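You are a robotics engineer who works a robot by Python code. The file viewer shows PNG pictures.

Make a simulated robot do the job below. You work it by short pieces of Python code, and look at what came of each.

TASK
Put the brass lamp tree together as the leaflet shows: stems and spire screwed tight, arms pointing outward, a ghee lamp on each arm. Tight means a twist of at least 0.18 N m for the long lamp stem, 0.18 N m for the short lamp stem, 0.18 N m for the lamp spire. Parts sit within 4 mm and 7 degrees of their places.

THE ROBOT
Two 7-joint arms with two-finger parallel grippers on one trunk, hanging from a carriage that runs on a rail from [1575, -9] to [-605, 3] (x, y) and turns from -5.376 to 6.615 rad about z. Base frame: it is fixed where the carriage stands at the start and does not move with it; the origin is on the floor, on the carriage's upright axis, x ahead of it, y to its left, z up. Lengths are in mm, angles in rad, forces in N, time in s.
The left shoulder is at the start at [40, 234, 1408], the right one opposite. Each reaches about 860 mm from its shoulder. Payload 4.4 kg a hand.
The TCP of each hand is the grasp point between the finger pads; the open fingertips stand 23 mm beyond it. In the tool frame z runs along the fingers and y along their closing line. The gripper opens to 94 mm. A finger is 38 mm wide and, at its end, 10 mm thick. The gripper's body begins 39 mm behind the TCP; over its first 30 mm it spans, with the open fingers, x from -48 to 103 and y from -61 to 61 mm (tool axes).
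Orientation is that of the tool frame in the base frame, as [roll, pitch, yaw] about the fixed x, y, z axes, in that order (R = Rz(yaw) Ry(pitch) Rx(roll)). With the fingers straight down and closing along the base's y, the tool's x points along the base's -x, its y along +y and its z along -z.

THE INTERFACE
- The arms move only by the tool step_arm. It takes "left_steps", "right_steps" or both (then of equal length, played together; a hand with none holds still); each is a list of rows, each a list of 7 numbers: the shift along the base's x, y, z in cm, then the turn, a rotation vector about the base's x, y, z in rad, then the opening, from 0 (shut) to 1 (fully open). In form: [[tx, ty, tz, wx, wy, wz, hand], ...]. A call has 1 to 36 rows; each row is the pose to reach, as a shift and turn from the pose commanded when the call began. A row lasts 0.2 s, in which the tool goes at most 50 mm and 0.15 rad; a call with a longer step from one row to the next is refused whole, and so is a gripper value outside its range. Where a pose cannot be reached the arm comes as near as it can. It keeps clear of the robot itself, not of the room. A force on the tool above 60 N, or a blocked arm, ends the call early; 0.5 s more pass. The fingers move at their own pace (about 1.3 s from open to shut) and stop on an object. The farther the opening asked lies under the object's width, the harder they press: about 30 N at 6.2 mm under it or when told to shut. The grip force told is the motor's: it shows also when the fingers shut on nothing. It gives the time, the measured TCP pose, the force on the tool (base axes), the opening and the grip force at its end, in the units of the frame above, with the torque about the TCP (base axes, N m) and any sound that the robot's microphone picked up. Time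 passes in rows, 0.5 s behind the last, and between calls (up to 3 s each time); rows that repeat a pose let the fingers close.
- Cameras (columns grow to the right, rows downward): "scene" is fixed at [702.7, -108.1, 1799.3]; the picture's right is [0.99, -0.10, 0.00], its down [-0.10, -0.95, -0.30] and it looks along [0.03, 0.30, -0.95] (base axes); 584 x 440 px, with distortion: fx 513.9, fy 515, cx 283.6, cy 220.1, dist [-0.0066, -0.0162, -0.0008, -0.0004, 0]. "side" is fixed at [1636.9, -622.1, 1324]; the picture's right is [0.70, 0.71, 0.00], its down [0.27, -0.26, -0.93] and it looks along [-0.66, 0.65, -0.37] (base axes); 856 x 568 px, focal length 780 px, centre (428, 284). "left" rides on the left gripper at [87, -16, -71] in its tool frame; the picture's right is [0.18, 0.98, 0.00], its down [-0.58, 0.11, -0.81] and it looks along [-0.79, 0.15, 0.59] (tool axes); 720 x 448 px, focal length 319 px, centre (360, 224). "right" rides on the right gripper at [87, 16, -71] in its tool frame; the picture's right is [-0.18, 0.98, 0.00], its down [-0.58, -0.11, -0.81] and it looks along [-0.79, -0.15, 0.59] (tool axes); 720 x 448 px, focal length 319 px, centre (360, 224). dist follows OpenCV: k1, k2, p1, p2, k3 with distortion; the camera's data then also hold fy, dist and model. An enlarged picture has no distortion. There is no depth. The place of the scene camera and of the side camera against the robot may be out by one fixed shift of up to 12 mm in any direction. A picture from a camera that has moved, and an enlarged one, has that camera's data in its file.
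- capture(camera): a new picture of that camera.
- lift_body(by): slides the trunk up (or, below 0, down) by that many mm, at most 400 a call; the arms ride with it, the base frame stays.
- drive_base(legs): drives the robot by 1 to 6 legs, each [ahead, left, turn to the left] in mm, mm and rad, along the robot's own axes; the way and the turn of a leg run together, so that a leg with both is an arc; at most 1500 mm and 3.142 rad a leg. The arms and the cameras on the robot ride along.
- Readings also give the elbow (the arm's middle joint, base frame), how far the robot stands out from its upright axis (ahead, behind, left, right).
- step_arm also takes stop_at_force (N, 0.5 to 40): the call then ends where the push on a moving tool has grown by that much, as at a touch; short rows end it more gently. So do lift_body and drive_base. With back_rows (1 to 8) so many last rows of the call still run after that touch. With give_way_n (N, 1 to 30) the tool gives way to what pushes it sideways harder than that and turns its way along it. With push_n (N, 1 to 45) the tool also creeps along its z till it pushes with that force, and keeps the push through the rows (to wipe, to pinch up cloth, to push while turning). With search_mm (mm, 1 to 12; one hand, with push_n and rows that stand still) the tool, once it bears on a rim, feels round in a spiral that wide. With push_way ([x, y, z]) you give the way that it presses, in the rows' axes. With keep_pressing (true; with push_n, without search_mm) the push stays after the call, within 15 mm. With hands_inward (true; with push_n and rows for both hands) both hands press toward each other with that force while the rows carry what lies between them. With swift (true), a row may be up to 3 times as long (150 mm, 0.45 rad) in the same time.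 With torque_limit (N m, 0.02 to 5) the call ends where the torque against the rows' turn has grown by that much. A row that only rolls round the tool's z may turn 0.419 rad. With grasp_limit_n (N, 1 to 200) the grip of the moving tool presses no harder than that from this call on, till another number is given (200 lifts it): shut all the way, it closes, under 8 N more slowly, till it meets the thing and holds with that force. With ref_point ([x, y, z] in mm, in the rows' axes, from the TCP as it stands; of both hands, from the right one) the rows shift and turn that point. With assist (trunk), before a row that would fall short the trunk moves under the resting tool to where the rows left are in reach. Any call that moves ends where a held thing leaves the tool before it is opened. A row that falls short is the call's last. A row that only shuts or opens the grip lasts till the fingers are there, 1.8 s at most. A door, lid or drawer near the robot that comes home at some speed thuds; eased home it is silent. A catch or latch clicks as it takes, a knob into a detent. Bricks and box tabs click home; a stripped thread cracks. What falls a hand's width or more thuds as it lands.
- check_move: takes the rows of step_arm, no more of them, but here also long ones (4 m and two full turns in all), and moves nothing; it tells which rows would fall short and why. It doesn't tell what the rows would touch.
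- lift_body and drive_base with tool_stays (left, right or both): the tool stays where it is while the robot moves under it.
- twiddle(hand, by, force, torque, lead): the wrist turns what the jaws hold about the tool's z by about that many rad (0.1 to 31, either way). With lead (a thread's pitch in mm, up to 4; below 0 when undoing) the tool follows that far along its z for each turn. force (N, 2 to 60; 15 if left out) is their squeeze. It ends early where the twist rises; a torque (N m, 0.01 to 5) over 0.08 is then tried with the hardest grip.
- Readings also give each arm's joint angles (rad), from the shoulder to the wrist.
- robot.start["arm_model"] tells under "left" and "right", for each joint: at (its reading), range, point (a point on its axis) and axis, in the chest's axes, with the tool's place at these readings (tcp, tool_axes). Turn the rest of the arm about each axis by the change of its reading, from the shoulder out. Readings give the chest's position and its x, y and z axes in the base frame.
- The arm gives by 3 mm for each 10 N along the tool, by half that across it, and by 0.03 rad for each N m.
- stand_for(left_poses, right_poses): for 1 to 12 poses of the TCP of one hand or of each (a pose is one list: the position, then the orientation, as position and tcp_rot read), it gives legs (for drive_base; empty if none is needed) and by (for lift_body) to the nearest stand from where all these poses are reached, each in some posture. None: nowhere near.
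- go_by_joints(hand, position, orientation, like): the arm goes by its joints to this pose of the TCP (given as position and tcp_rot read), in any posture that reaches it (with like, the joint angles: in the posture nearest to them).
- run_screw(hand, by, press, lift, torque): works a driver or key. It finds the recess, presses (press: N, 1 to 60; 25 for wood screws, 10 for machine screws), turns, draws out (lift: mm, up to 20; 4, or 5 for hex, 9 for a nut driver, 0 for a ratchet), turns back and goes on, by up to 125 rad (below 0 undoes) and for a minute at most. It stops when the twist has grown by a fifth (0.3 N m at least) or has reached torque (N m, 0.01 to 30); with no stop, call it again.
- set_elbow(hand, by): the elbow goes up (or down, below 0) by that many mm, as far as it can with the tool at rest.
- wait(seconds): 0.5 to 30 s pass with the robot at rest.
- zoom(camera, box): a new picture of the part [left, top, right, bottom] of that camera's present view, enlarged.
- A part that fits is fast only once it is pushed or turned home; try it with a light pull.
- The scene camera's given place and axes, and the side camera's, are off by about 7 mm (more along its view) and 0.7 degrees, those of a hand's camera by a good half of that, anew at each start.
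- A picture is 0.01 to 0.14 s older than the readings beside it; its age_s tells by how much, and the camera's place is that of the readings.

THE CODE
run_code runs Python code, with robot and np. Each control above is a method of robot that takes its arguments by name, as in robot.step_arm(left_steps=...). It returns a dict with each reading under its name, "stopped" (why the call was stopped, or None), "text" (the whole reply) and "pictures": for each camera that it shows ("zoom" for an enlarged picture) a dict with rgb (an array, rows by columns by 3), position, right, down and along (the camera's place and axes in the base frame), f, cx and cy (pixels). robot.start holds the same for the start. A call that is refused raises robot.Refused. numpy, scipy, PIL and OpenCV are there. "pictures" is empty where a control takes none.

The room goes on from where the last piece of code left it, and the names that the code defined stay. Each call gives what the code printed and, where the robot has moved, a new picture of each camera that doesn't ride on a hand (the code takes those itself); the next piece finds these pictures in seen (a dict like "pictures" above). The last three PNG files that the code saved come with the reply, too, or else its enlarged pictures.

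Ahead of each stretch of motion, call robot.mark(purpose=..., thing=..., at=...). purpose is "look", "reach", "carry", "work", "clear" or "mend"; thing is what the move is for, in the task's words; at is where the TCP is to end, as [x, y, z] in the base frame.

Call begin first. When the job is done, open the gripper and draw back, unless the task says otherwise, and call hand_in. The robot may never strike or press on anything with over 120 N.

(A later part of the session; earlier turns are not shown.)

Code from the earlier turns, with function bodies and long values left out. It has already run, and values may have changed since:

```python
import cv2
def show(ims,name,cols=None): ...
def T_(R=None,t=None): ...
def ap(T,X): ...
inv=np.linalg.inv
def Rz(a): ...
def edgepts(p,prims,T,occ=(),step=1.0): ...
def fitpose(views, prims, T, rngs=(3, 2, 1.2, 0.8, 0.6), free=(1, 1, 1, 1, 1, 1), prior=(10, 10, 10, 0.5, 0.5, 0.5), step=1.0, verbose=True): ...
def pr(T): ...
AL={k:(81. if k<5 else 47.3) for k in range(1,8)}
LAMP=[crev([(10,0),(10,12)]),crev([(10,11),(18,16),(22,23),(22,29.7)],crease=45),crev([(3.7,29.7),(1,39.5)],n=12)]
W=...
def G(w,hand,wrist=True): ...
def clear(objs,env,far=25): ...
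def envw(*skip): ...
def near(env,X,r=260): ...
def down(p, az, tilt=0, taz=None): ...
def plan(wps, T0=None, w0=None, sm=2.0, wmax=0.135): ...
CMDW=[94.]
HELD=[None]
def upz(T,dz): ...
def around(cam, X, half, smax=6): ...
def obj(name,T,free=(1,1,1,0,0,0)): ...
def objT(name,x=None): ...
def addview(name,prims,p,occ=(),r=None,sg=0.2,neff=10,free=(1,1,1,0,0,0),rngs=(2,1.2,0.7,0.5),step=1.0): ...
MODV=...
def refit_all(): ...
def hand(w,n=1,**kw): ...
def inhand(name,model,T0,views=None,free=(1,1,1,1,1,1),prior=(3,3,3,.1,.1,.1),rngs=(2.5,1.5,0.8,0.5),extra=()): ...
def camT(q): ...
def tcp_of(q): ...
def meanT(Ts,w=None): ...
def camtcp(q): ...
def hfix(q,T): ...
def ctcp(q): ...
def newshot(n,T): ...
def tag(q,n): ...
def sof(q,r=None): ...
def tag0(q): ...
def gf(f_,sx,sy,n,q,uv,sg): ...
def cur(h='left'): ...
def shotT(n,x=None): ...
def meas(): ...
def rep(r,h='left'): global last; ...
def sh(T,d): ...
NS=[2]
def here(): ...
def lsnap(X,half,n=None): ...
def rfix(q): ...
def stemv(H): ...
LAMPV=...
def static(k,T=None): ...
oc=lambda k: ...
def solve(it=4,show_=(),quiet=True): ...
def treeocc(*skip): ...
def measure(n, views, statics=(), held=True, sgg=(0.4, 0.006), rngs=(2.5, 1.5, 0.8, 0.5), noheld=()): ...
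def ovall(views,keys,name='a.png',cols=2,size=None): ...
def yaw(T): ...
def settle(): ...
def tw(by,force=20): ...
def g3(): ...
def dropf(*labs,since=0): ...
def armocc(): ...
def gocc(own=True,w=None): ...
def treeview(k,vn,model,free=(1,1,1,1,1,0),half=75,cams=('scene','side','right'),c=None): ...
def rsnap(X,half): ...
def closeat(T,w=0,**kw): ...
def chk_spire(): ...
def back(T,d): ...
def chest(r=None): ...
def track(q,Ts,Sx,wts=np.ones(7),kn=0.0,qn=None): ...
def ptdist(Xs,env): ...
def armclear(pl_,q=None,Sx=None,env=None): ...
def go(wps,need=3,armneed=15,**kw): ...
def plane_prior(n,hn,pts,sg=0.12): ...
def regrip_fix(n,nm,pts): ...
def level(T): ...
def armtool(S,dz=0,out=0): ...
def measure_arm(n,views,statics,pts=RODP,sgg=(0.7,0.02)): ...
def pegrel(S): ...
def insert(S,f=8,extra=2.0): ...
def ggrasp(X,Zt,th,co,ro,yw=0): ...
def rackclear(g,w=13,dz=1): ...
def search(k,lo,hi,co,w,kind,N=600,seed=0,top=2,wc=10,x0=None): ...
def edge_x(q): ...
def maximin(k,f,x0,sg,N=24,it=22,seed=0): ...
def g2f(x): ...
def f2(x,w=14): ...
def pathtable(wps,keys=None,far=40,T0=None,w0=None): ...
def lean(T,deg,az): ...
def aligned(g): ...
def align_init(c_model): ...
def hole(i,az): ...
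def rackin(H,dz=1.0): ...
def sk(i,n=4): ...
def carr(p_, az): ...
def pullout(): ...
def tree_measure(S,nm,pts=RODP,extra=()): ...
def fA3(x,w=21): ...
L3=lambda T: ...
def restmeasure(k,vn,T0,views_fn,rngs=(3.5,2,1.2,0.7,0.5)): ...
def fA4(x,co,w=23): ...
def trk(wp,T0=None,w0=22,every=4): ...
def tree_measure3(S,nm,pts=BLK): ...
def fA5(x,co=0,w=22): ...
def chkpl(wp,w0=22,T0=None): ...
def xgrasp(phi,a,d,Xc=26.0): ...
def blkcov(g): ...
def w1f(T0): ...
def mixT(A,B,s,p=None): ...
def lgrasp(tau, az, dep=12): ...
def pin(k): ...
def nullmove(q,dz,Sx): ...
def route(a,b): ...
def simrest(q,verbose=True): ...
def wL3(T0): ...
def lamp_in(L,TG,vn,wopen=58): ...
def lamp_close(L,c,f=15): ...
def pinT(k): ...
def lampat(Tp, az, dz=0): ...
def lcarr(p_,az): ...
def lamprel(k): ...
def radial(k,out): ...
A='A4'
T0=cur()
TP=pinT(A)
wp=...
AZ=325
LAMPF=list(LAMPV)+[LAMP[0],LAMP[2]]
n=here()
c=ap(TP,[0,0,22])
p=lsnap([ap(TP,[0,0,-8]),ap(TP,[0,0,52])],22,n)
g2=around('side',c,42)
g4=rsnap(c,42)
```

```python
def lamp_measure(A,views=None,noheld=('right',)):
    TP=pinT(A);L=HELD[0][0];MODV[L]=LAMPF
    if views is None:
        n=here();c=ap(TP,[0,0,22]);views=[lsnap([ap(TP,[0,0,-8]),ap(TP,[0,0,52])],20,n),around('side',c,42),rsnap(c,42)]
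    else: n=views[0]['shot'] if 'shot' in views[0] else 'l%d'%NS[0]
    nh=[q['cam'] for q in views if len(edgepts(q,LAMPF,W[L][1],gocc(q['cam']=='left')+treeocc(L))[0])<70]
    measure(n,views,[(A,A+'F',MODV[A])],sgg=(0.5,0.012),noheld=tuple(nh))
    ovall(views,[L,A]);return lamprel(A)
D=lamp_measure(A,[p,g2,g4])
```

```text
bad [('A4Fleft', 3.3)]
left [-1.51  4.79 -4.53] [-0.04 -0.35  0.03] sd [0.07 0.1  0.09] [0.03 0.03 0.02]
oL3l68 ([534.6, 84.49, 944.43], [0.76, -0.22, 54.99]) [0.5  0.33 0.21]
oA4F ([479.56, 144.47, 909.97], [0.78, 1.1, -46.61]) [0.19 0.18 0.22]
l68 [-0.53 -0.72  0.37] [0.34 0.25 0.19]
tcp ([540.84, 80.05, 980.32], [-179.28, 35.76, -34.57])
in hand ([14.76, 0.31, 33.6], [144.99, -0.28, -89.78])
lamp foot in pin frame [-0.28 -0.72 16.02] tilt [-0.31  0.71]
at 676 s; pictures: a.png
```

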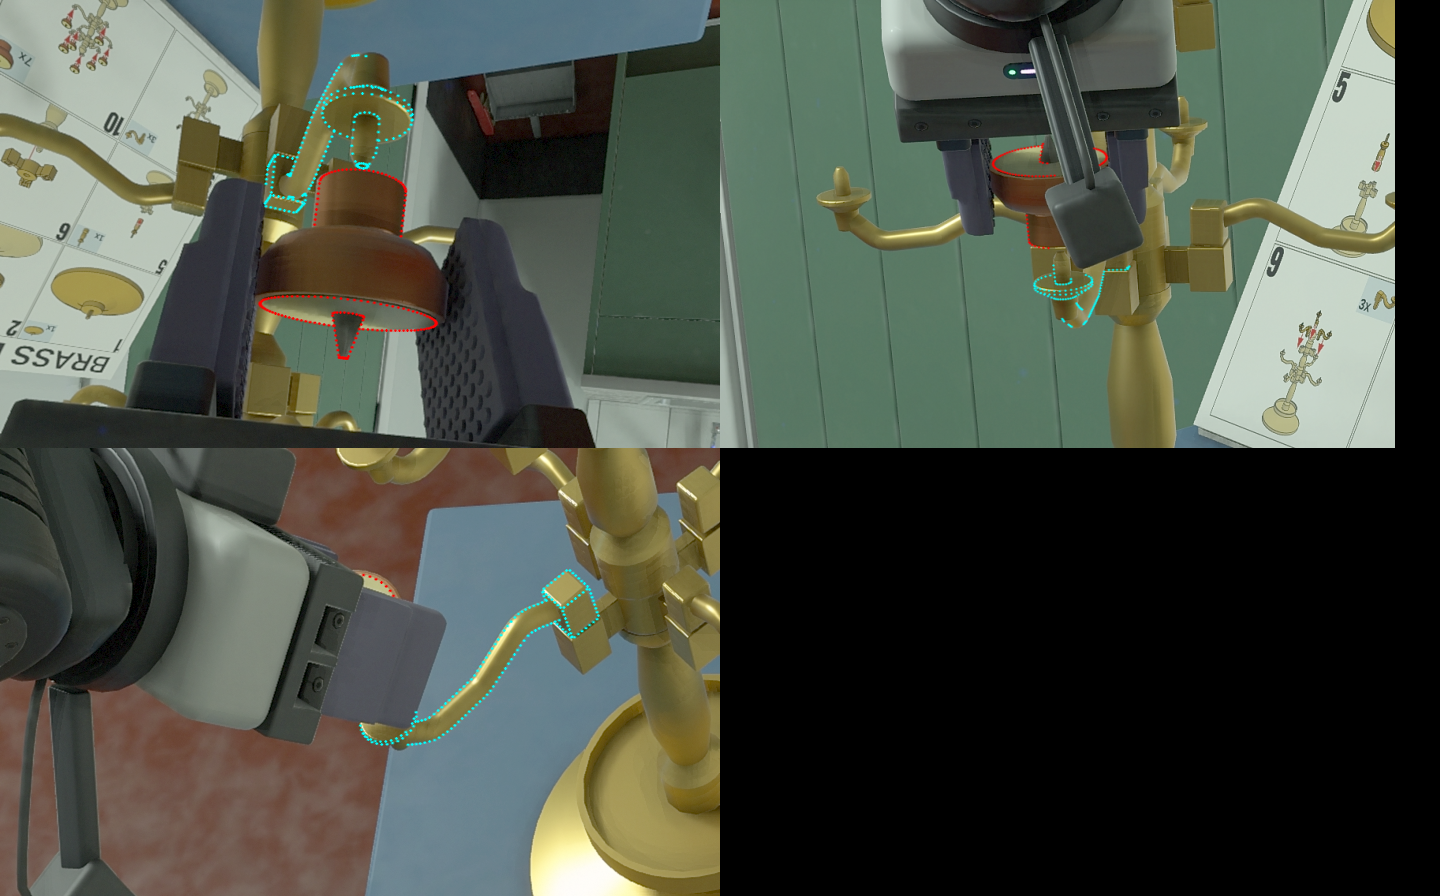

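```python
def lamp_down(A,az,f=3,end=-0.6):
    TP=pinT(A)
    r=go([(lampat(TP,az,12.5),0,2),(lampat(TP,az,7),0,1.8),(lampat(TP,az,3),0,2),(lampat(TP,az,end),0,1.2)],need=None,chk=False,sm=1,stop_at_force=f)
    lamprel(A);return r
def lamp_look(A,L,name='a.png'):
    TP=pinT(A);c=ap(TP,[0,0,12]);vs=[hfix(around('left',[ap(TP,[0,0,-8]),ap(TP,[0,0,36])],18),cur()),around('side',c,36)]
    show([cv2.resize(q['rgb'],None,fx=448/q['rgb'].shape[0],fy=448/q['rgb'].shape[0],interpolation=cv2.INTER_AREA) for q in vs],name,2);return vs
r=lamp_down(A,AZ);vs=lamp_look(A,'L3')
```

```text
arm (180, 'A6', 11) (0.16, 'j1', 0) [-0.9  -0.1   0.71  2.23  0.22 -0.87  0.5 ] [ 804. -237. 1162.]
rows 11 clear grip (99,) held (99,)
t 677.9 stop: None | pos [540.5  80.3 963.8] F [ 0.7 -0.5  1. ] M [0.01 0.05 0.01] w 42.2 gf 13.4 q [-0.99  0.01  0.62  2.23  0.14 -0.83  0.71] elb [ 765. -253. 1186.]
   off [ 0.26 -0.33  0.5 ] [0.26 0.26 0.14]
lamp foot in pin frame [ 0.05 -0.02 -0.43] tilt [0.11 0.  ]
at 678 s; pictures: scene, side, a.png
```

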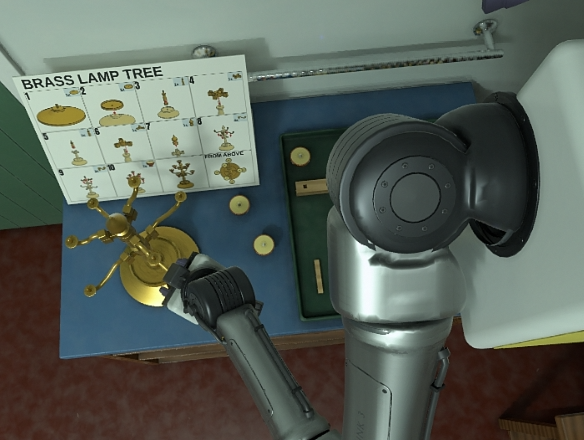

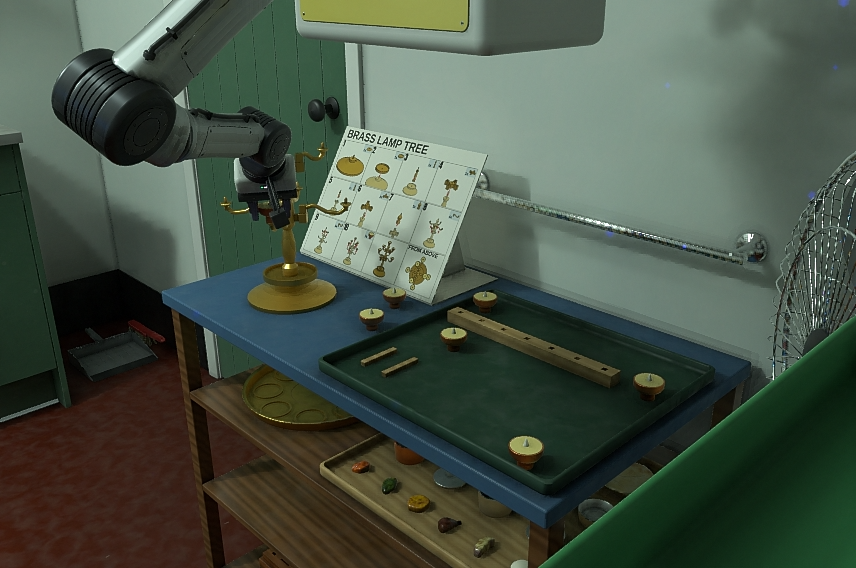

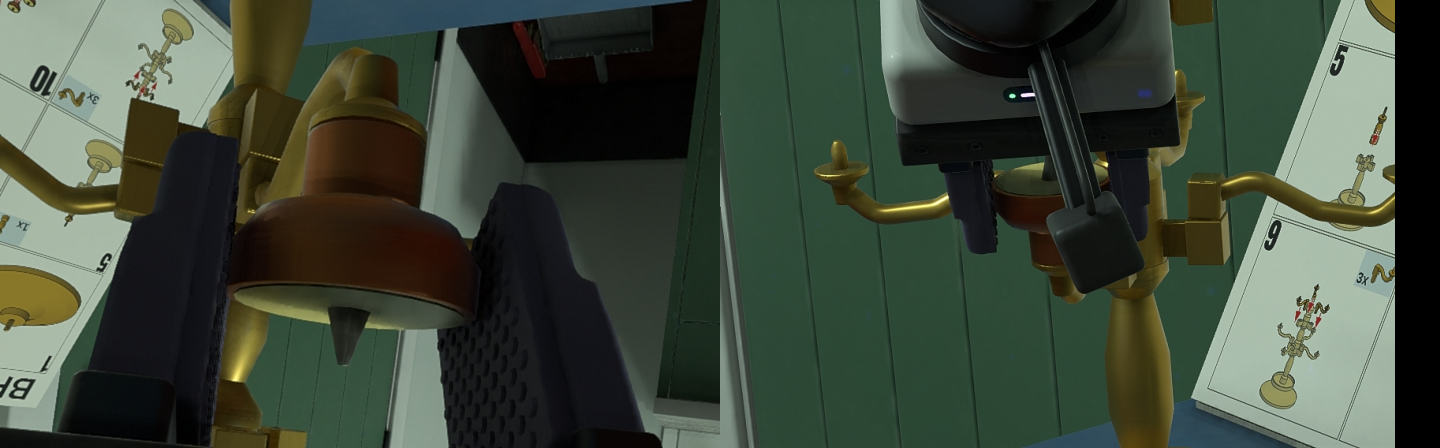

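```python
def lamp_plan(A,taus,azs,dep=11):
    e2=near({a:b for a,b in envw().items() if a!=A and not(HELD[0] and 0)},pin(A),260)
    for tau in taus:
        o=[]
        for az in azs:
            T=pinT(A)@T_(Rz(-np.radians(pr(pinT(A))[1][2])),[0,0,0])@lgrasp(tau,az,dep);c=clear([(G(56,'left'),T),(G(44,'left'),upz(T,16)),(G(56,'left'),back(T,30))],e2,far=30);o.append((az,c[0],c[1]))
        print(tau,o)
lamp_plan('A3',(22,26,30),(330,345,360,375))
TL=W['L5'][1];TG=T_(None,TL[:3,3])@lgrasp(26,340,11);print(clear([(G(58,'left'),TG),(G(58,'left'),back(TG,40))],envw('L5'),far=30))
sv=HELD[0];HELD[0]=None;W['L3']=(LAMP,pinT('A4'));CMDW[0]=56;T0=cur()
def wL5(T0): return [(back(T0,20),58,12),(sh(back(T0,44),[6,0,-4]),58,20),(down([665,110,950],335,30),58,38),(down([810,185,860],340,26),58,45),(back(TG,62),58,35),(back(TG,40),58,16)]
pathtable(wL5(T0),w0=56);pl=trk(wL5(T0),w0=56,every=3);HELD[0]=sv;CMDW[0]=0
```

```text
22 [(330, 11.5, 'A5'), (345, 16.5, 'A5'), (360, 19.9, 'A5'), (375, 19.7, 'A5')]
26 [(330, 14.0, 'A5'), (345, 19.6, 'A5'), (360, 22.8, 'A5'), (375, 22.6, 'A5')]
30 [(330, 17.0, 'A5'), (345, 29.6, 'hub3'), (360, 30, None), (375, 30, None)]
(8.1, 'tray', 0)
16 {'L3': (5.9, 0, 0), 'L5': (16.7, 0, 15), 'A4': (17.3, 0, 0), 'A6': (19.5, 8, 0)}
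0 [543.  79. 966.] [-0.98 -0.01  0.64  2.24  0.16 -0.84  0.67] elb [ 773. -253. 1183.] wr [ 619.   22. 1097.]
3 [572.  70. 988.] [-0.98 -0.15  0.67  2.35  0.17 -0.9   0.56] elb [ 825. -253. 1183.] wr [ 648.   15. 1120.]
6 [660. 108. 951.] [-0.85 -0.28  0.43  2.35 -0.21 -1.07  0.77] elb [ 880. -215. 1152.] wr [ 734.   71. 1091.]
9 [761. 159. 891.] [-0.73 -0.25  0.09  2.15 -0.56 -1.17  1.15] elb [ 879. -180. 1121.] wr [ 830.  132. 1035.]
12 [855. 198. 844.] [-0.58 -0.22 -0.16  1.9  -0.74 -1.27  1.46] elb [ 877. -134. 1090.] wr [922. 174. 989.]
15 [866. 207. 818.] [-0.52 -0.16 -0.21  1.79 -0.72 -1.28  1.57] elb [ 859. -115. 1077.] wr [932. 183. 964.]
15 [866. 207. 818.] [-0.52 -0.16 -0.21  1.79 -0.72 -1.28  1.57] elb [ 859. -115. 1077.] wr [932. 183. 964.]
((182, 'L3', 0), (0.12, 'j2', 6), array([-0.52, -0.16, -0.21,  1.79, -0.72, -1.28,  1.57]), array([ 859., -115., 1077.]))
every row is in reach
at 681 s; pictures: scene, side
```

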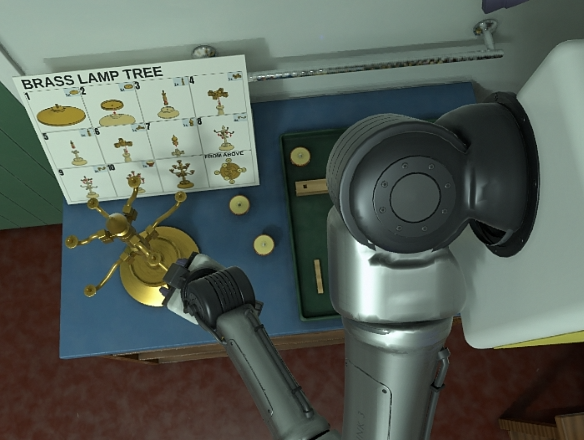

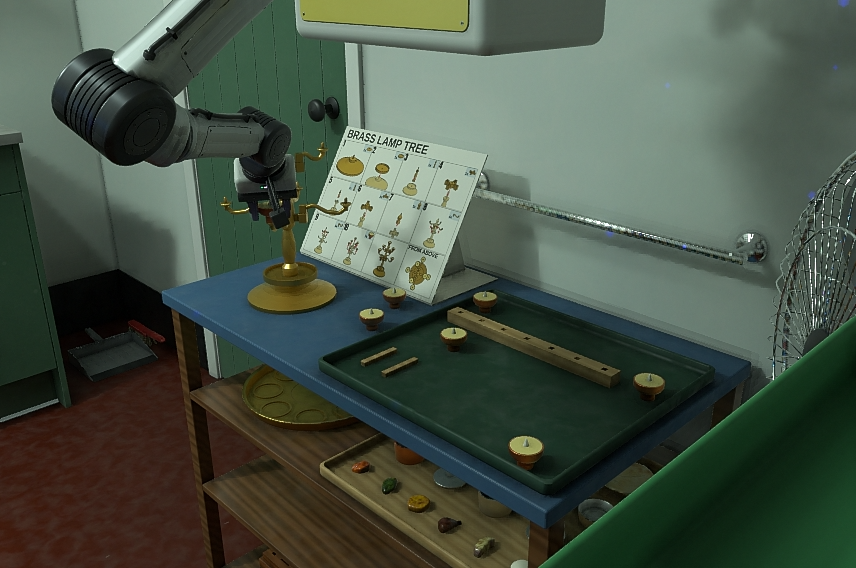

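```python
def lamp_release(A,L):
    robot.mark(purpose='clear',thing='ghee lamp on its arm',at=L3(back(cur(),44)))
    hand(56);HELD[0]=None;Tl=W[L][1];TP=pinT(A)
    p=hfix(around('left',[ap(TP,[0,0,-8]),ap(TP,[0,0,38])],18),cur());p['cam']='left'
    T=fitpose([(p,gocc(True)+treeocc(L))],LAMPF,Tl,free=(1,1,1,1,1,0),prior=(1.5,1.5,1.5,.05,.05,.05),rngs=(3,2,1.2,0.7,0.5),verbose=False)
    W[L]=(LAMP,T);D=inv(TP)@T;tilt=np.degrees(np.arccos(np.clip(D[2,2],-1,1)));print('released: foot in pin frame',D[:3,3],'tilt',round(tilt,1));ovall([p],[L,A],'b.png')
    assert np.linalg.norm(D[:3,3])<3.5 and tilt<5
lamp_release('A4','L3')
robot.mark(purpose='reach',thing='second ghee lamp',at=L3(TG))
r=go(wL5(cur()),armneed=50)
def lamp_hover(L,vn):
    TL=W[L][1];n=here();p=lsnap([ap(TL,[0,0,20])],32,n)
    measure(n,[p],[(L,vn,LAMPV)],held=False,rngs=(3.5,2,1.2,0.7,0.5));ovall([p],[L]);return W[L][1]
TL=lamp_hover('L5','L5_');TG=T_(None,TL[:3,3])@lgrasp(26,340,11);print('target in tool',pr(inv(cur())@TG))
```

```text
t 682.3 stop: None | pos [541.1  81.1 962.8] F [ 0.4  0.3 -0.2] M [0.   0.01 0.01] w 55.8 gf 0.0 q [-0.99  0.01  0.62  2.23  0.14 -0.83  0.71] elb [ 766. -250. 1187.]
released: foot in pin frame [-0.25 -0.38  0.03] tilt 1.4
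arm (181, 'L3', 0) (0.12, 'j2', 6) [-0.52 -0.16 -0.21  1.79 -0.72 -1.28  1.57] [ 859. -115. 1077.]
rows 16 clear grip (5.8, 'L3', 0, 0) held (99,)
t 686.7 stop: None | pos [863.8 207.2 817.6] F [-0.4 -0.6 -0.6] M [0.   0.02 0.02] w 58.0 gf 0.1 q [-0.51 -0.13 -0.23  1.79 -0.7  -1.29  1.59] elb [ 849. -115. 1074.]
   off [-1.53  0.37 -0.37] [-0.13 -0.07 -0.22]
bad []
left [-1.51  4.79 -4.52] [-0.04 -0.35  0.03] sd [0.07 0.1  0.09] [0.03 0.03 0.02]
oL5_ ([844.48, 214.73, 745.61], [0.0, 0.0, -0.0]) [0.11 0.12 0.15]
l69 [-0.21 -0.28 -0.32] [0.34 0.18 0.23]
tcp ([865.05, 206.74, 818.06], [179.96, 25.96, -20.08])
target in tool ([0.37, -0.48, 39.15], [0.0, -0.04, -0.07])
at 687 s; pictures: scene, side, b.png, a.png
```

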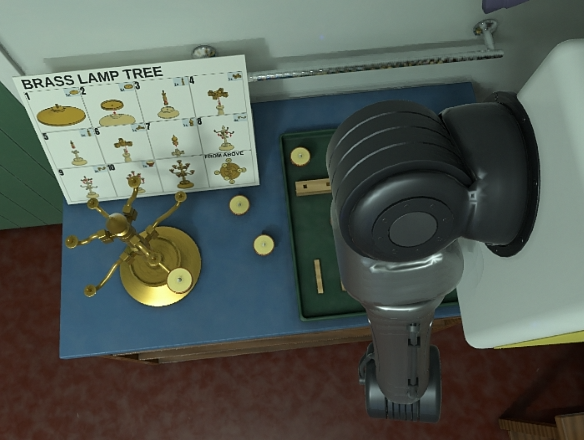

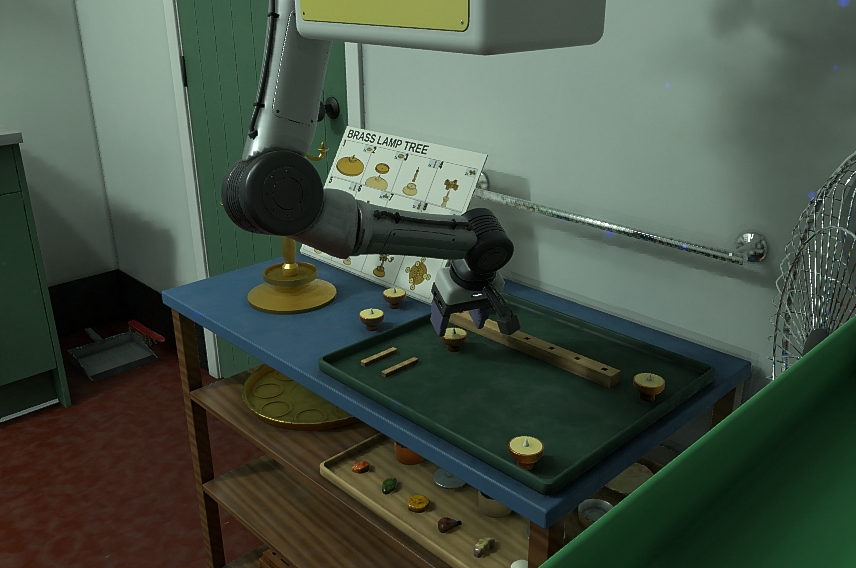

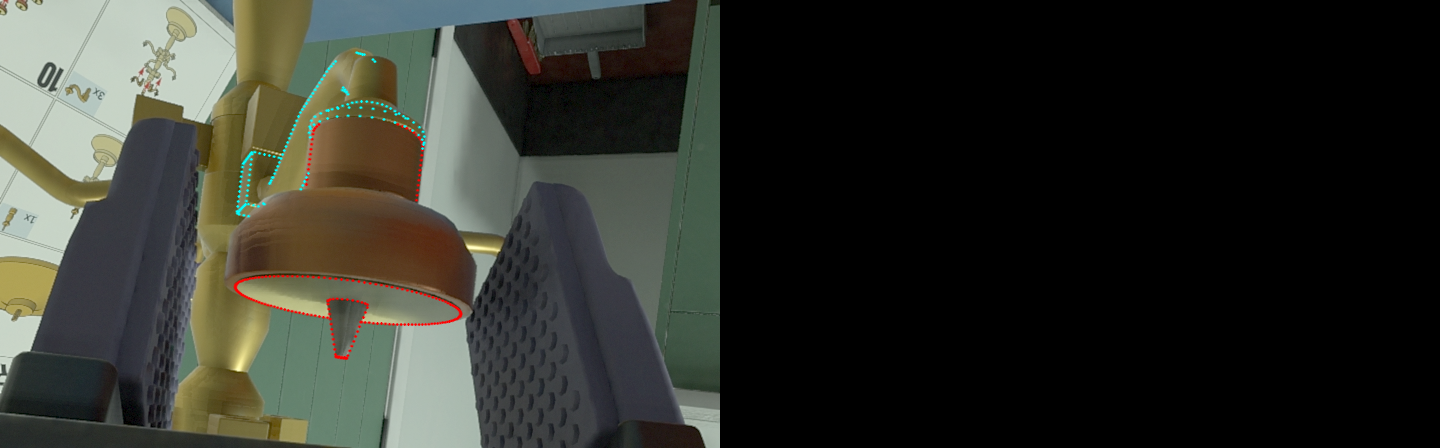

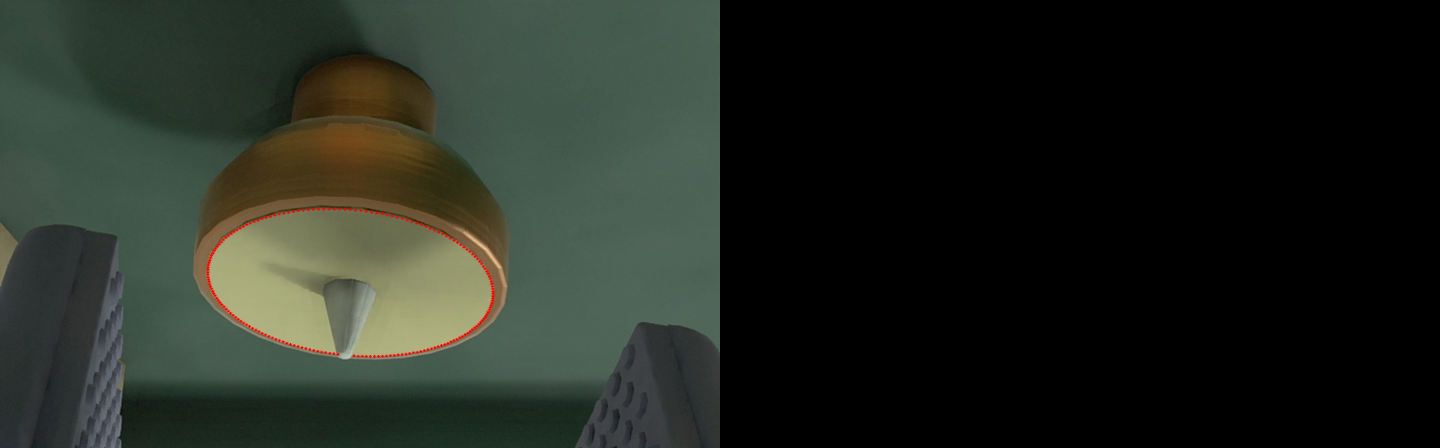

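```python
r,c=lamp_in('L5',TG,'L5_')
assert not r['stopped'] and abs(c[1])<3
lamp_close('L5',c);MODV['L5']=LAMPF
n=here();p=lsnap([ap(TL,[0,0,20])],32,n);ovall([p],['L5'])
A='A3';AZ=355;T0=cur();TP=pinT(A)
wp=[(sh(T0,[0,0,16]),0,8),(sh(T0,[-12,2,55]),0,22),(lcarr([700,235,885],347),0,42),(lcarr([595,245,952],353),0,38),(sh(lampat(TP,AZ,26),[20,2,0]),0,22),(lampat(TP,AZ,20),0,9),(lampat(TP,AZ,15.5),0,4)]
pathtable(wp);pl=trk(wp,w0=0,every=4)
```

```text
arm (155, 'rack', 7) (0.27, 'j2', 0) [-0.47 -0.11 -0.2   1.66 -0.68 -1.22  1.63] [ 840.  -98. 1067.]
rows 7 clear grip (7.0, 'L5', 3, 6) held (99,)
t 688.8 stop: None | pos [849.4 213.9 782.7] F [0.8 0.3 0. ] M [0.   0.03 0.01] w 58.0 gf 0.1 q [-0.46 -0.1  -0.2   1.67 -0.67 -1.22  1.63] elb [ 837. -100. 1070.]
   off [0.21 0.86 0.16] [-0.04 -0.13 -0.3 ]
bad []
left [-1.52  4.79 -4.52] [-0.04 -0.35  0.03] sd [0.07 0.1  0.09] [0.03 0.03 0.02]
oL5_ ([844.49, 214.71, 745.61], [0.0, 0.0, -0.0]) [0.11 0.12 0.14]
l70 [-0.1   0.43  0.14] [0.37 0.18 0.18]
tcp ([849.39, 213.62, 782.88], [-179.99, 25.95, -20.09])
bowl in tool [ 0.33  0.67 12.05]
t 690.1 stop: None | pos [848.9 212.8 781.8] F [0.9 0.2 0.2] M [-0.01  0.    0.01] w 42.0 gf 13.8 q [-0.46 -0.1  -0.2   1.67 -0.67 -1.22  1.63] elb [ 838.  -98. 1066.]
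18 {'tray': (2.3, 0, 0), 'A3': (4.5, 0, 17), 'table': (8.3, 0, 0)}
0 [849. 214. 785.] [-0.47 -0.1  -0.2   1.68 -0.67 -1.23  1.63] elb [ 838.  -98. 1066.] wr [916. 189. 931.]
4 [827. 217. 841.] [-0.52 -0.08 -0.18  1.9  -0.62 -1.35  1.51] elb [ 829. -115. 1073.] wr [894. 193. 987.]
8 [694. 235. 930.] [-0.5   0.07  0.09  2.18 -0.34 -1.58  1.33] elb [ 766. -107. 1069.] wr [ 763.  220. 1075.]
12 [577. 247. 991.] [-0.41  0.22  0.39  2.21 -0.09 -1.76  1.22] elb [ 701.  -73. 1068.] wr [ 647.  243. 1137.]
16 [545. 246. 982.] [-0.41  0.26  0.45  2.14 -0.03 -1.72  1.2 ] elb [ 687.  -69. 1072.] wr [ 615.  245. 1128.]
17 [545. 246. 981.] [-0.41  0.26  0.45  2.14 -0.04 -1.72  1.2 ] elb [ 687.  -69. 1072.] wr [ 615.  245. 1127.]
((105, 'A6', 17), (0.24, 'j6', 13), array([-0.41,  0.26,  0.45,  2.14, -0.04, -1.72,  1.2 ]), array([ 687.,  -69., 1072.]))
every row is in reach
at 690 s; pictures: scene, side, b.png, a.png
```

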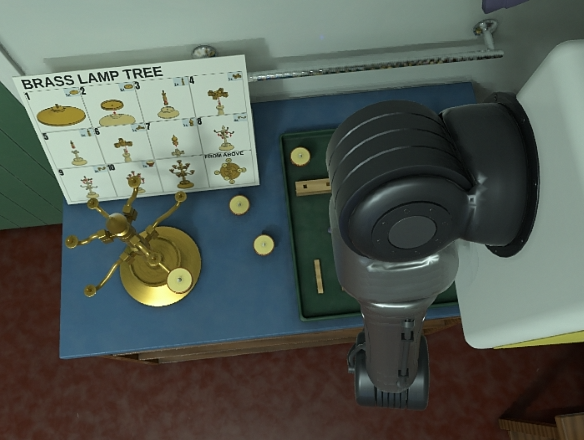

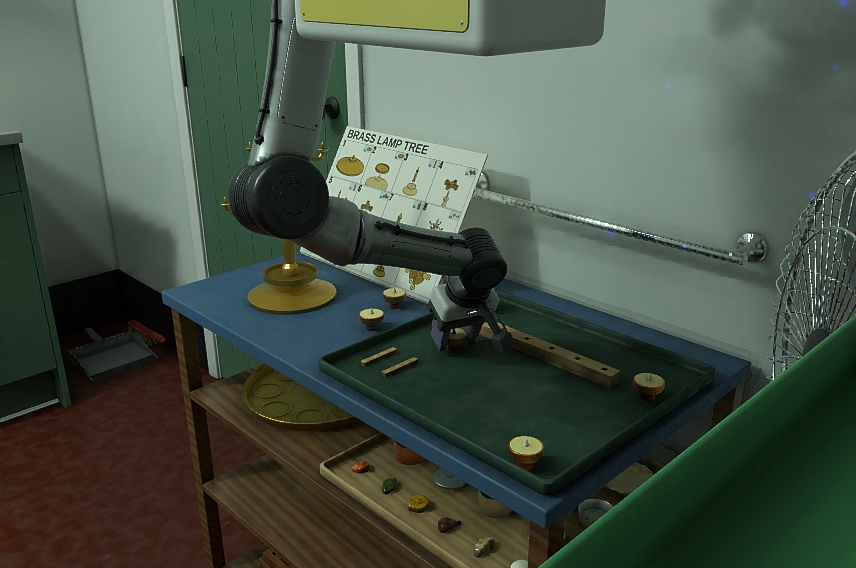

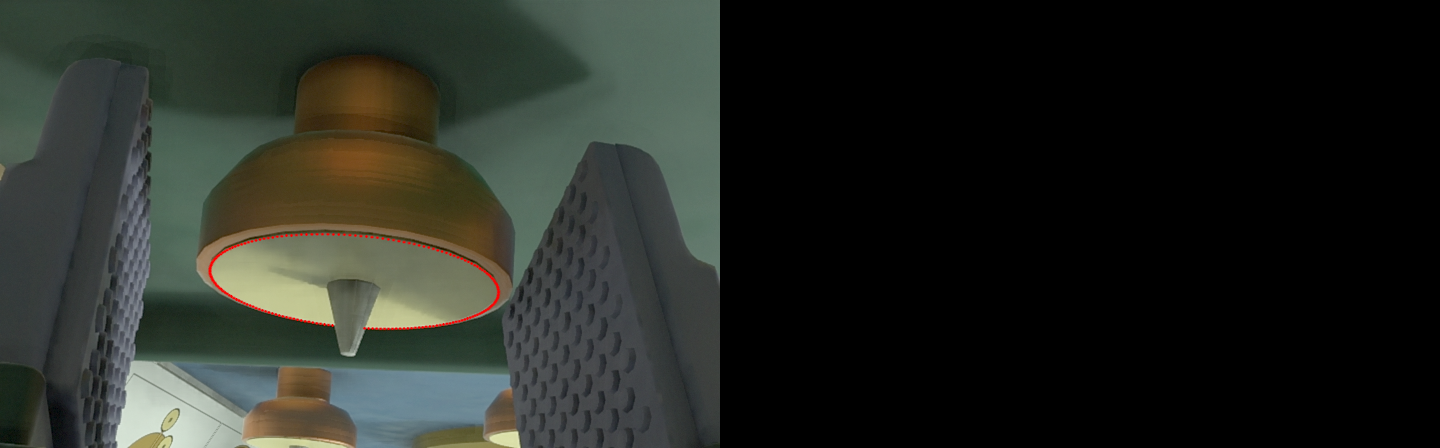

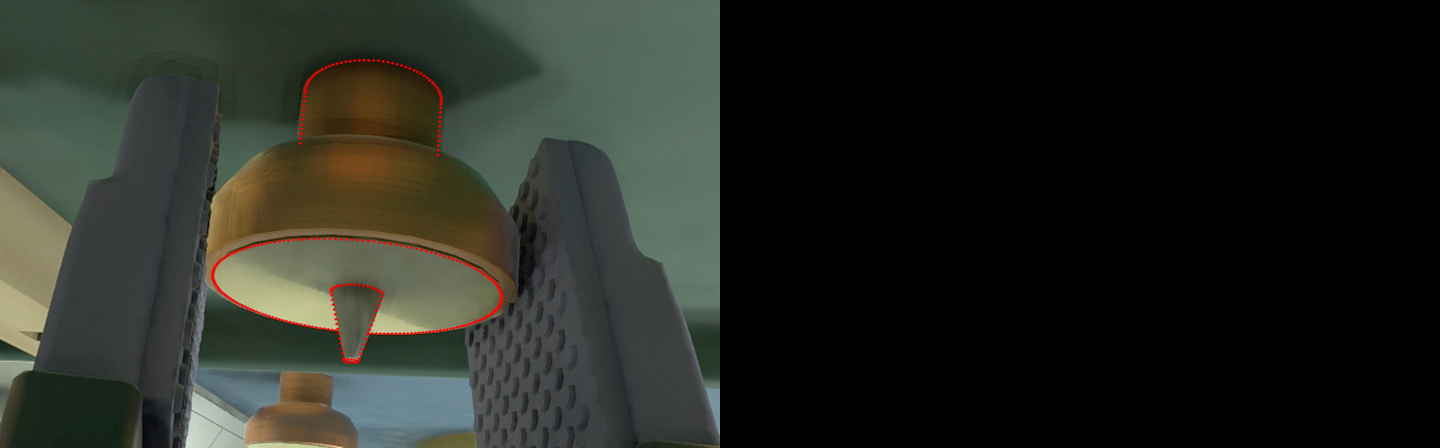

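```python
robot.mark(purpose='carry',thing='second ghee lamp onto a lower arm',at=L3(lampat(TP,AZ,0)))
r=go(wp,armneed=50)
def lamp_measure(A,cams=('side','right')):
    TP=pinT(A);L=HELD[0][0];MODV[L]=LAMPF
    n=here();c=ap(TP,[0,0,22]);views=[lsnap([ap(TP,[0,0,-8]),ap(TP,[0,0,52])],20,n)]+[rsnap(c,42) if cm=='right' else around(cm,c,42) for cm in cams]
    show([cv2.resize(q['rgb'],None,fx=448/q['rgb'].shape[0],fy=448/q['rgb'].shape[0],interpolation=cv2.INTER_AREA) for q in views],'a.png',2)
    return n,views
def lamp_fit(A,n,views):
    L=HELD[0][0];nh=[q['cam'] for q in views if len(edgepts(q,LAMPF,W[L][1],gocc(q['cam']=='left')+treeocc(L))[0])<70]
    measure(n,views,[(A,A+'F',MODV[A])],sgg=(0.5,0.012),noheld=tuple(nh));ovall(views,[L,A]);return lamprel(A)
n,views=lamp_measure(A,cams=('right',))
D=lamp_fit(A,n,views[:1]);ovall(views,['L5',A])
```

```text
arm (105, 'A6', 17) (0.24, 'j6', 13) [-0.41  0.26  0.45  2.14 -0.04 -1.72  1.2 ] [ 687.  -69. 1072.]
rows 18 clear grip (9.5, 'tray', 0, 0) held (4.5, 'A3', 0, 17)
t 694.0 stop: None | pos [545.3 244.  981.4] F [-0.4  0.1 -0.2] M [-0.02  0.    0.02] w 42.0 gf 14.7 q [-0.42  0.26  0.45  2.14 -0.03 -1.71  1.2 ] elb [ 684.  -69. 1075.]
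   off [ 0.48 -1.51  1.05] [ 0.05  0.05 -0.05]
bad []
left [-1.52  4.79 -4.51] [-0.04 -0.35  0.03] sd [0.07 0.1  0.09] [0.03 0.03 0.02]
oL5l72 ([540.23, 243.52, 944.66], [-2.05, 0.29, 15.06]) [0.53 0.27 0.35]
oA3F ([480.97, 188.39, 910.0], [-1.7, 1.13, 42.98]) [0.18 0.18 0.21]
l72 [-0.11 -0.65  0.36] [0.36 0.22 0.3 ]
tcp ([544.77, 244.55, 981.93], [177.82, 25.47, -5.96])
in hand ([12.04, 0.15, 35.57], [170.47, 24.22, -22.12])
lamp foot in pin frame [-0.76 -1.15 16.22] tilt [ 0.09 -0.02]
at 694 s; pictures: scene, side, a.png
```

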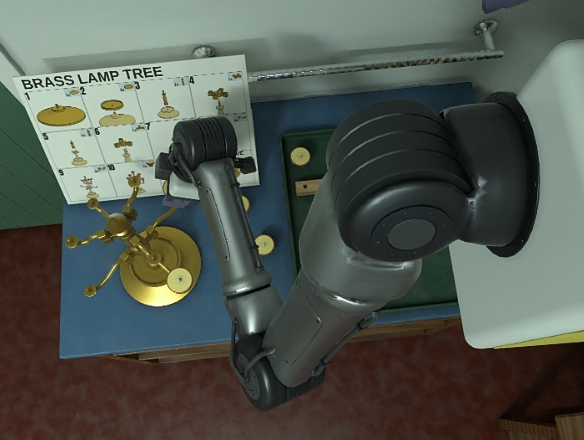

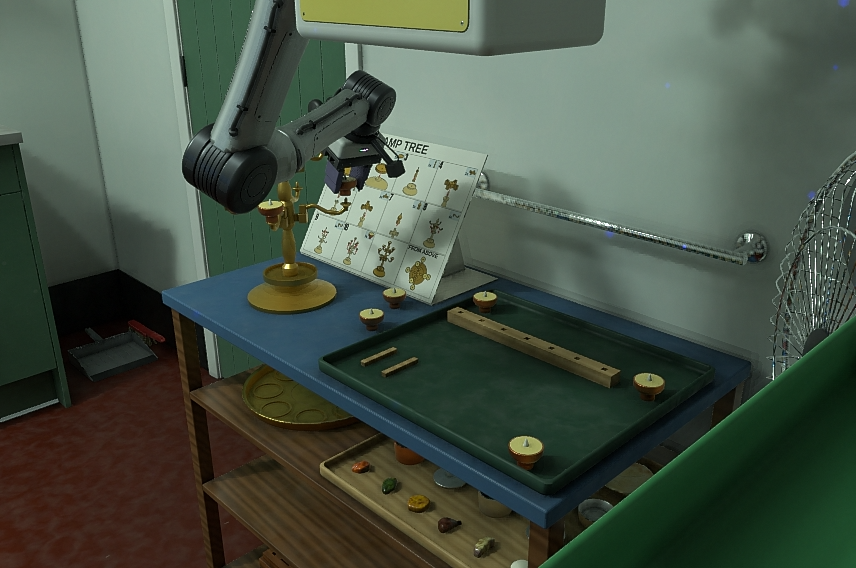

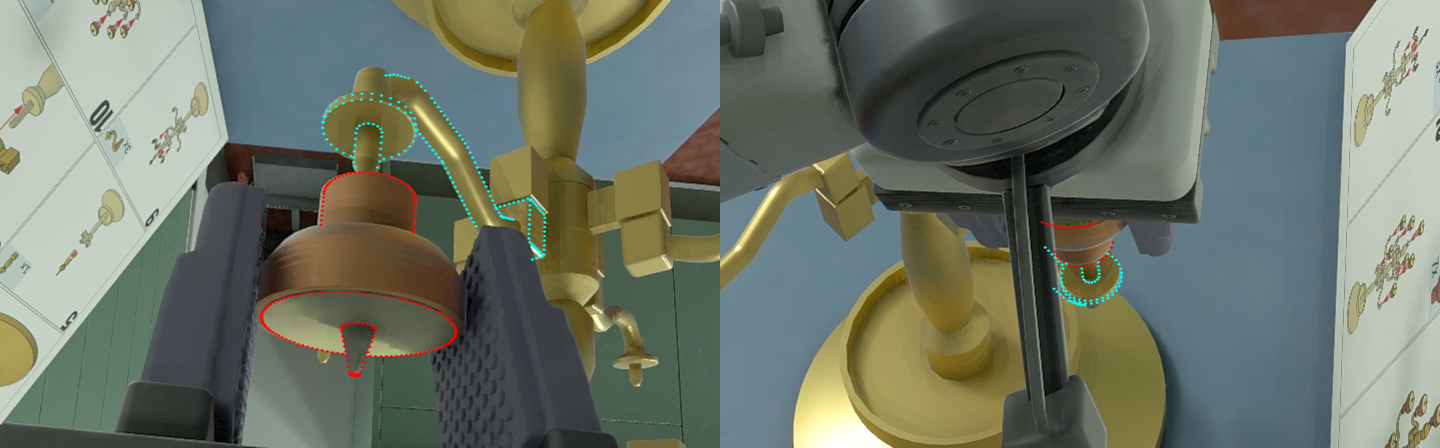

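```python
g2=around('side',ap(pinT(A),[0,0,22]),42);D=lamp_fit(A,n,[views[0],g2]);ovall([views[0],g2],['L5',A],'b.png')
assert np.hypot(D[0,3],D[1,3])<3
r=lamp_down(A,AZ);vs=lamp_look(A,'L5')
```

```text
bad [('A3Fside', 3.5)]
left [-1.52  4.8  -4.5 ] [-0.04 -0.35  0.03] sd [0.07 0.1  0.09] [0.03 0.03 0.02]
oL5l72 ([539.76, 243.28, 944.45], [-2.08, 0.18, 15.06]) [0.23 0.18 0.15]
oA3F ([480.88, 188.45, 909.93], [-1.6, 1.05, 42.87]) [0.16 0.16 0.19]
l72 [-0.47 -0.85  0.2 ] [0.24 0.16 0.15]
tcp ([544.41, 244.35, 981.77], [177.82, 25.47, -5.95])
in hand ([11.98, 0.19, 35.66], [170.44, 24.32, -22.12])
lamp foot in pin frame [-1.18 -0.88 15.97] tilt [0.08 0.15]
arm (102, 'A6', 11) (0.29, 'j6', 0) [-0.42  0.25  0.44  2.1  -0.04 -1.67  1.21] [ 690.  -72. 1072.]
rows 11 clear grip (99,) held (99,)
t 696.5 stop: None | pos [544.5 244.9 964.8] F [ 1.1 -0.1  0.4] M [ 0.   -0.03  0.03] w 42.0 gf 13.8 q [-0.41  0.25  0.44  2.09 -0.04 -1.67  1.21] elb [ 691.  -70. 1074.]
   off [-0.81  0.43  0.29] [-0.09  0.05 -0.13]
lamp foot in pin frame [-0.11  0.25 -0.51] tilt [0.03 0.01]
at 697 s; pictures: scene, side, b.png, a.png
```

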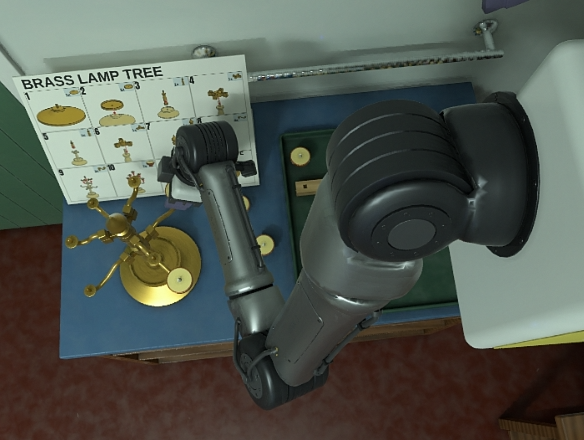

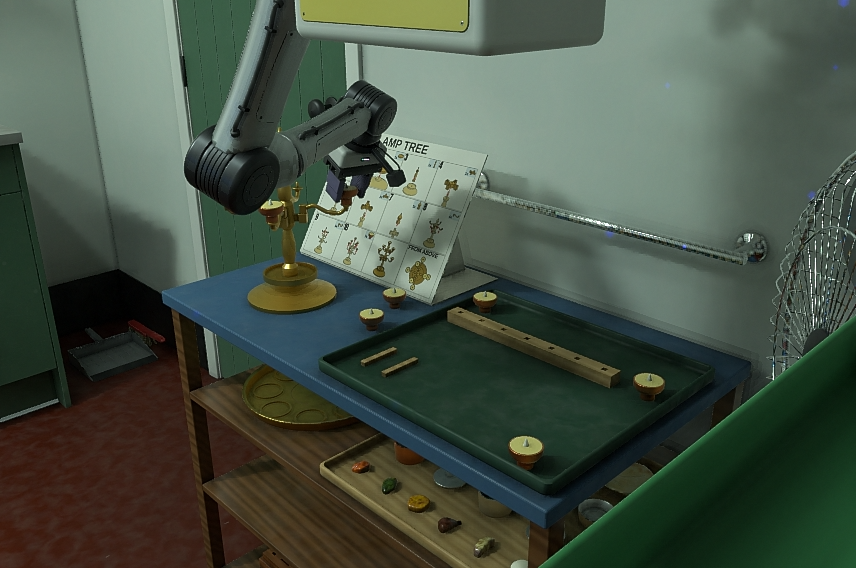

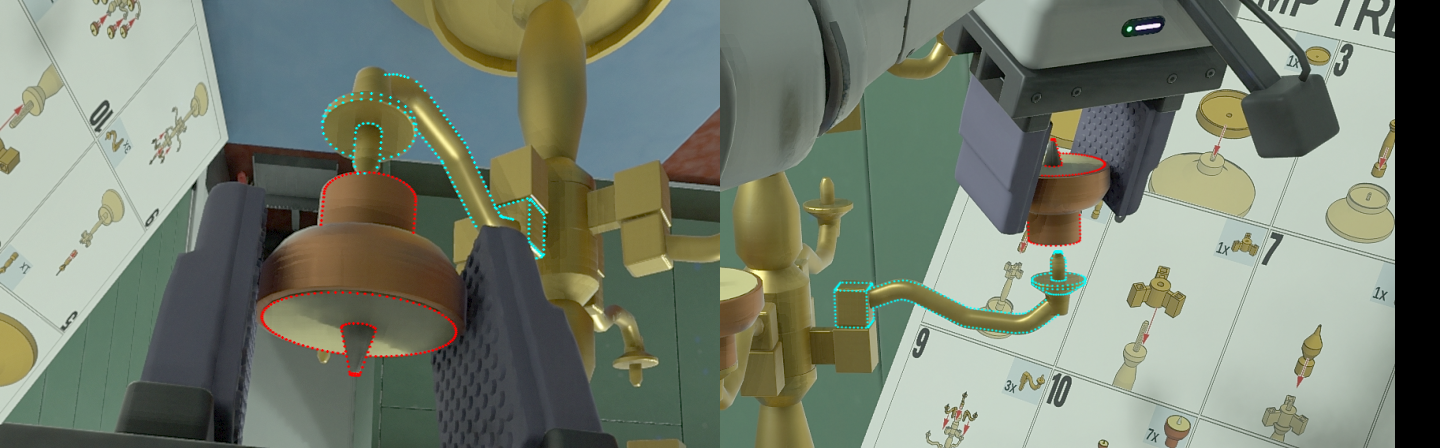

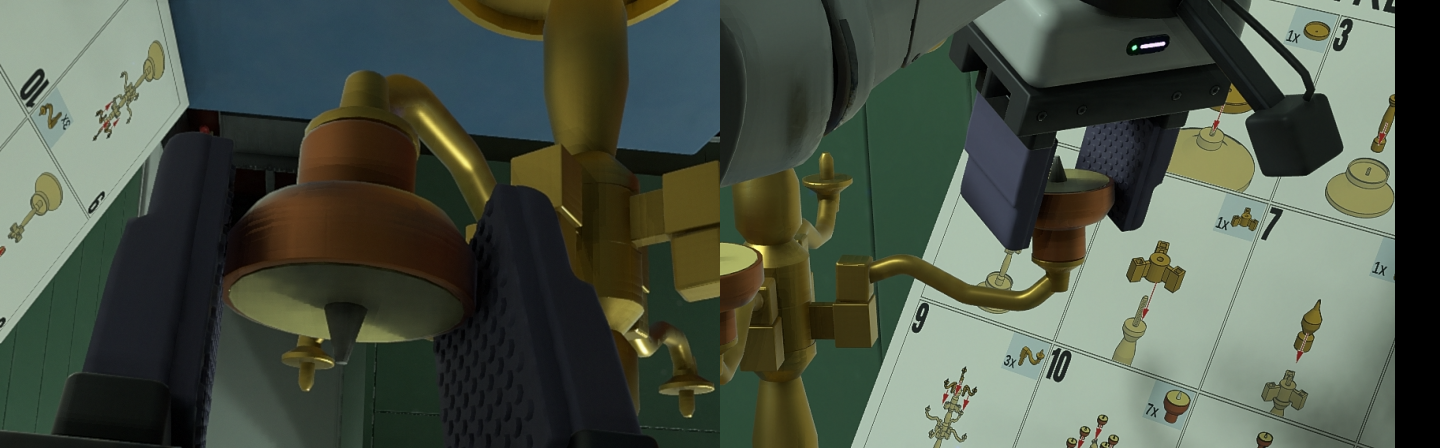

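```python
lamp_plan('A2',(20,24,28),(210,225,240,260))
sv=HELD[0];HELD[0]=None;Wsv=W['L5'];W['L5']=(LAMP,pinT('A3'));T0=cur()
TL=W['L2'][1];gL=lgrasp(25,228,11);TG=T_(None,TL[:3,3])@gL;print(clear([(G(58,'left'),TG),(G(58,'left'),back(TG,40))],envw('L2'),far=30))
def wL2(T0): return [(back(T0,20),58,12),(sh(back(T0,44),[8,0,-4]),58,20),(down([690,250,940],330,20),58,42),(down([930,270,860],270,18),58,48),(sh(back(TG,66),[-20,4,0]),58,45),(back(TG,42),58,22),(back(TG,20),58,11),(TG,58,7)]
pathtable(wL2(T0),w0=56);pl=trk(wL2(T0),w0=56,every=4)
q=armclear(pl)[2]
HELD[0]=('L2',inv(gL));A_='A2';TP_=pinT(A_)
def cL2(T0): return [(sh(T0,[0,0,16]),0,8),(sh(T0,[-15,-6,55]),0,24),(lcarr([860,190,835],228),0,48),(lcarr([650,70,895],226),0,48),(lcarr([540,8,950],226),0,42),(lcarr([435,25,962],228),0,38),(sh(lampat(TP_,230,26),[0,-22,0]),0,24),(lampat(TP_,230,20),0,9),(lampat(TP_,230,15.5),0,4)]
pathtable(cL2(TG),T0=TG,w0=0);pl=plan(cL2(TG),T0=TG,w0=0);o=track(q,[T for T,w in pl],chest())
for k in range(0,len(pl),3): print(k,pl[k][0][:3,3].round(),o[k][0].round(2),o[k][1][3].round(),o[k][1][5].round())
print(armclear(pl,q=q))
HELD[0]=sv;W['L5']=Wsv
```

```text
20 [(210, 16.4, 'A7'), (225, 13.9, 'A7'), (240, 18.7, 'A7'), (260, 23.1, 'A7')]
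24 [(210, 18.9, 'A7'), (225, 16.0, 'A7'), (240, 21.8, 'A7'), (260, 30, None)]
28 [(210, 21.8, 'A7'), (225, 18.1, 'A7'), (240, 30, None), (260, 30, None)]
(-0.1, 'rim', 3)
27 {'rim': (-0.1, 3, 26), 'L5': (5.8, 0, 0), 'L2': (7.0, 0, 23), 'rack': (7.0, 1, 26), 'tray': (8.3, 3, 26), 'table': (14.3, 3, 26), 'A3': (17.3, 0, 0), 'A5': (21.8, 8, 0)}
0 [546. 245. 968.] [-0.42  0.25  0.44  2.11 -0.05 -1.68  1.21] elb [ 691.  -72. 1071.] wr [ 616.  244. 1114.]
4 [610. 247. 981.] [-0.45  0.21  0.31  2.24 -0.08 -1.72  1.18] elb [ 707.  -85. 1071.] wr [ 674.  235. 1129.]
8 [751. 255. 920.] [-0.5   0.2  -0.08  2.18 -0.15 -1.48  1.  ] elb [ 721. -103. 1075.] wr [ 790.  217. 1072.]
12 [884. 266. 875.] [-0.38  0.21 -0.45  2.01 -0.21 -1.34  0.76] elb [ 730.  -65. 1059.] wr [ 894.  216. 1029.]
16 [1022.  275.  851.] [-0.19  0.15 -0.76  1.78 -0.18 -1.2   0.47] elb [ 763.   -3. 1041.] wr [ 999.  220. 1002.]
20 [1134.  283.  823.] [-0.02  0.01 -0.94  1.48 -0.13 -1.04  0.29] elb [ 822.   54. 1037.] wr [1088.  232.  970.]
24 [1149.  294.  789.] [ 0.03 -0.05 -0.93  1.28 -0.14 -0.92  0.3 ] elb [ 845.   71. 1040.] wr [1103.  243.  936.]
26 [1151.  296.  783.] [ 0.04 -0.06 -0.93  1.24 -0.14 -0.9   0.31] elb [ 850.   74. 1041.] wr [1105.  245.  929.]
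((104, 'A6', 0), (0.24, 'j6', 3), array([ 0.04, -0.06, -0.93,  1.24, -0.14, -0.9 ,  0.31]), array([ 850.,   74., 1041.]))
every row is in reach
31 {'tray': (1.9, 0, 0), 'rim': (3.4, 3, 0), 'A2': (4.5, 0, 30), 'table': (7.9, 0, 0), 'L3': (11.7, 0, 19), 'rack': (12.2, 1, 0)}
0 [1151.  296.  785.] [ 0.04 -0.06 -0.93  1.25 -0.14 -0.9   0.3 ] [ 849.   74. 1041.] [1105.  245.  931.]
3 [1143.  293.  818.] [ 0.01 -0.02 -0.93  1.42 -0.12 -1.02  0.28] [ 833.   64. 1038.] [1097.  242.  965.]
6 [1045.  257.  849.] [-0.13  0.23 -0.9   1.78 -0.06 -1.1   0.25] [ 735.   19. 1043.] [999. 206. 996.]
9 [915. 208. 865.] [-0.3   0.57 -0.81  2.04  0.03 -0.99  0.28] [ 612.  -26. 1094.] [ 869.  157. 1012.]
12 [792. 149. 891.] [-0.58  0.93 -0.67  2.18  0.04 -0.74  0.39] [ 506.  -54. 1199.] [ 746.   99. 1037.]
15 [675.  82. 924.] [-1.15  1.22 -0.27  2.18 -0.26 -0.38  0.75] [ 446.  -55. 1329.] [ 627.   33. 1071.]
18 [572.  24. 969.] [-1.81  1.07  0.38  2.08 -0.41  0.01  0.82] [ 458. -114. 1424.] [ 525.  -25. 1116.]
21 [468.  15. 995.] [-1.73  0.84  0.64  1.86 -0.95  0.48  1.3 ] [ 497. -180. 1425.] [ 421.  -35. 1142.]
24 [394.  48. 994.] [-1.09  0.55  0.94  1.61 -1.54  1.25  1.54] [ 573. -211. 1254.] [ 346.   -5. 1140.]
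27 [371.  79. 987.] [-0.91  0.57  0.98  1.51 -1.64  1.37  1.55] [ 567. -176. 1214.] [ 323.   25. 1132.]
30 [371.  86. 981.] [-0.89  0.57  0.96  1.5  -1.65  1.37  1.56] [ 566. -170. 1209.] [ 323.   32. 1126.]
((95, 'L3', 8), (-0.73, 'j1', 19), array([-0.89,  0.57,  0.96,  1.5 , -1.65,  1.37,  1.56]), array([ 566., -170., 1209.]))
at 700 s; pictures: scene, side
```

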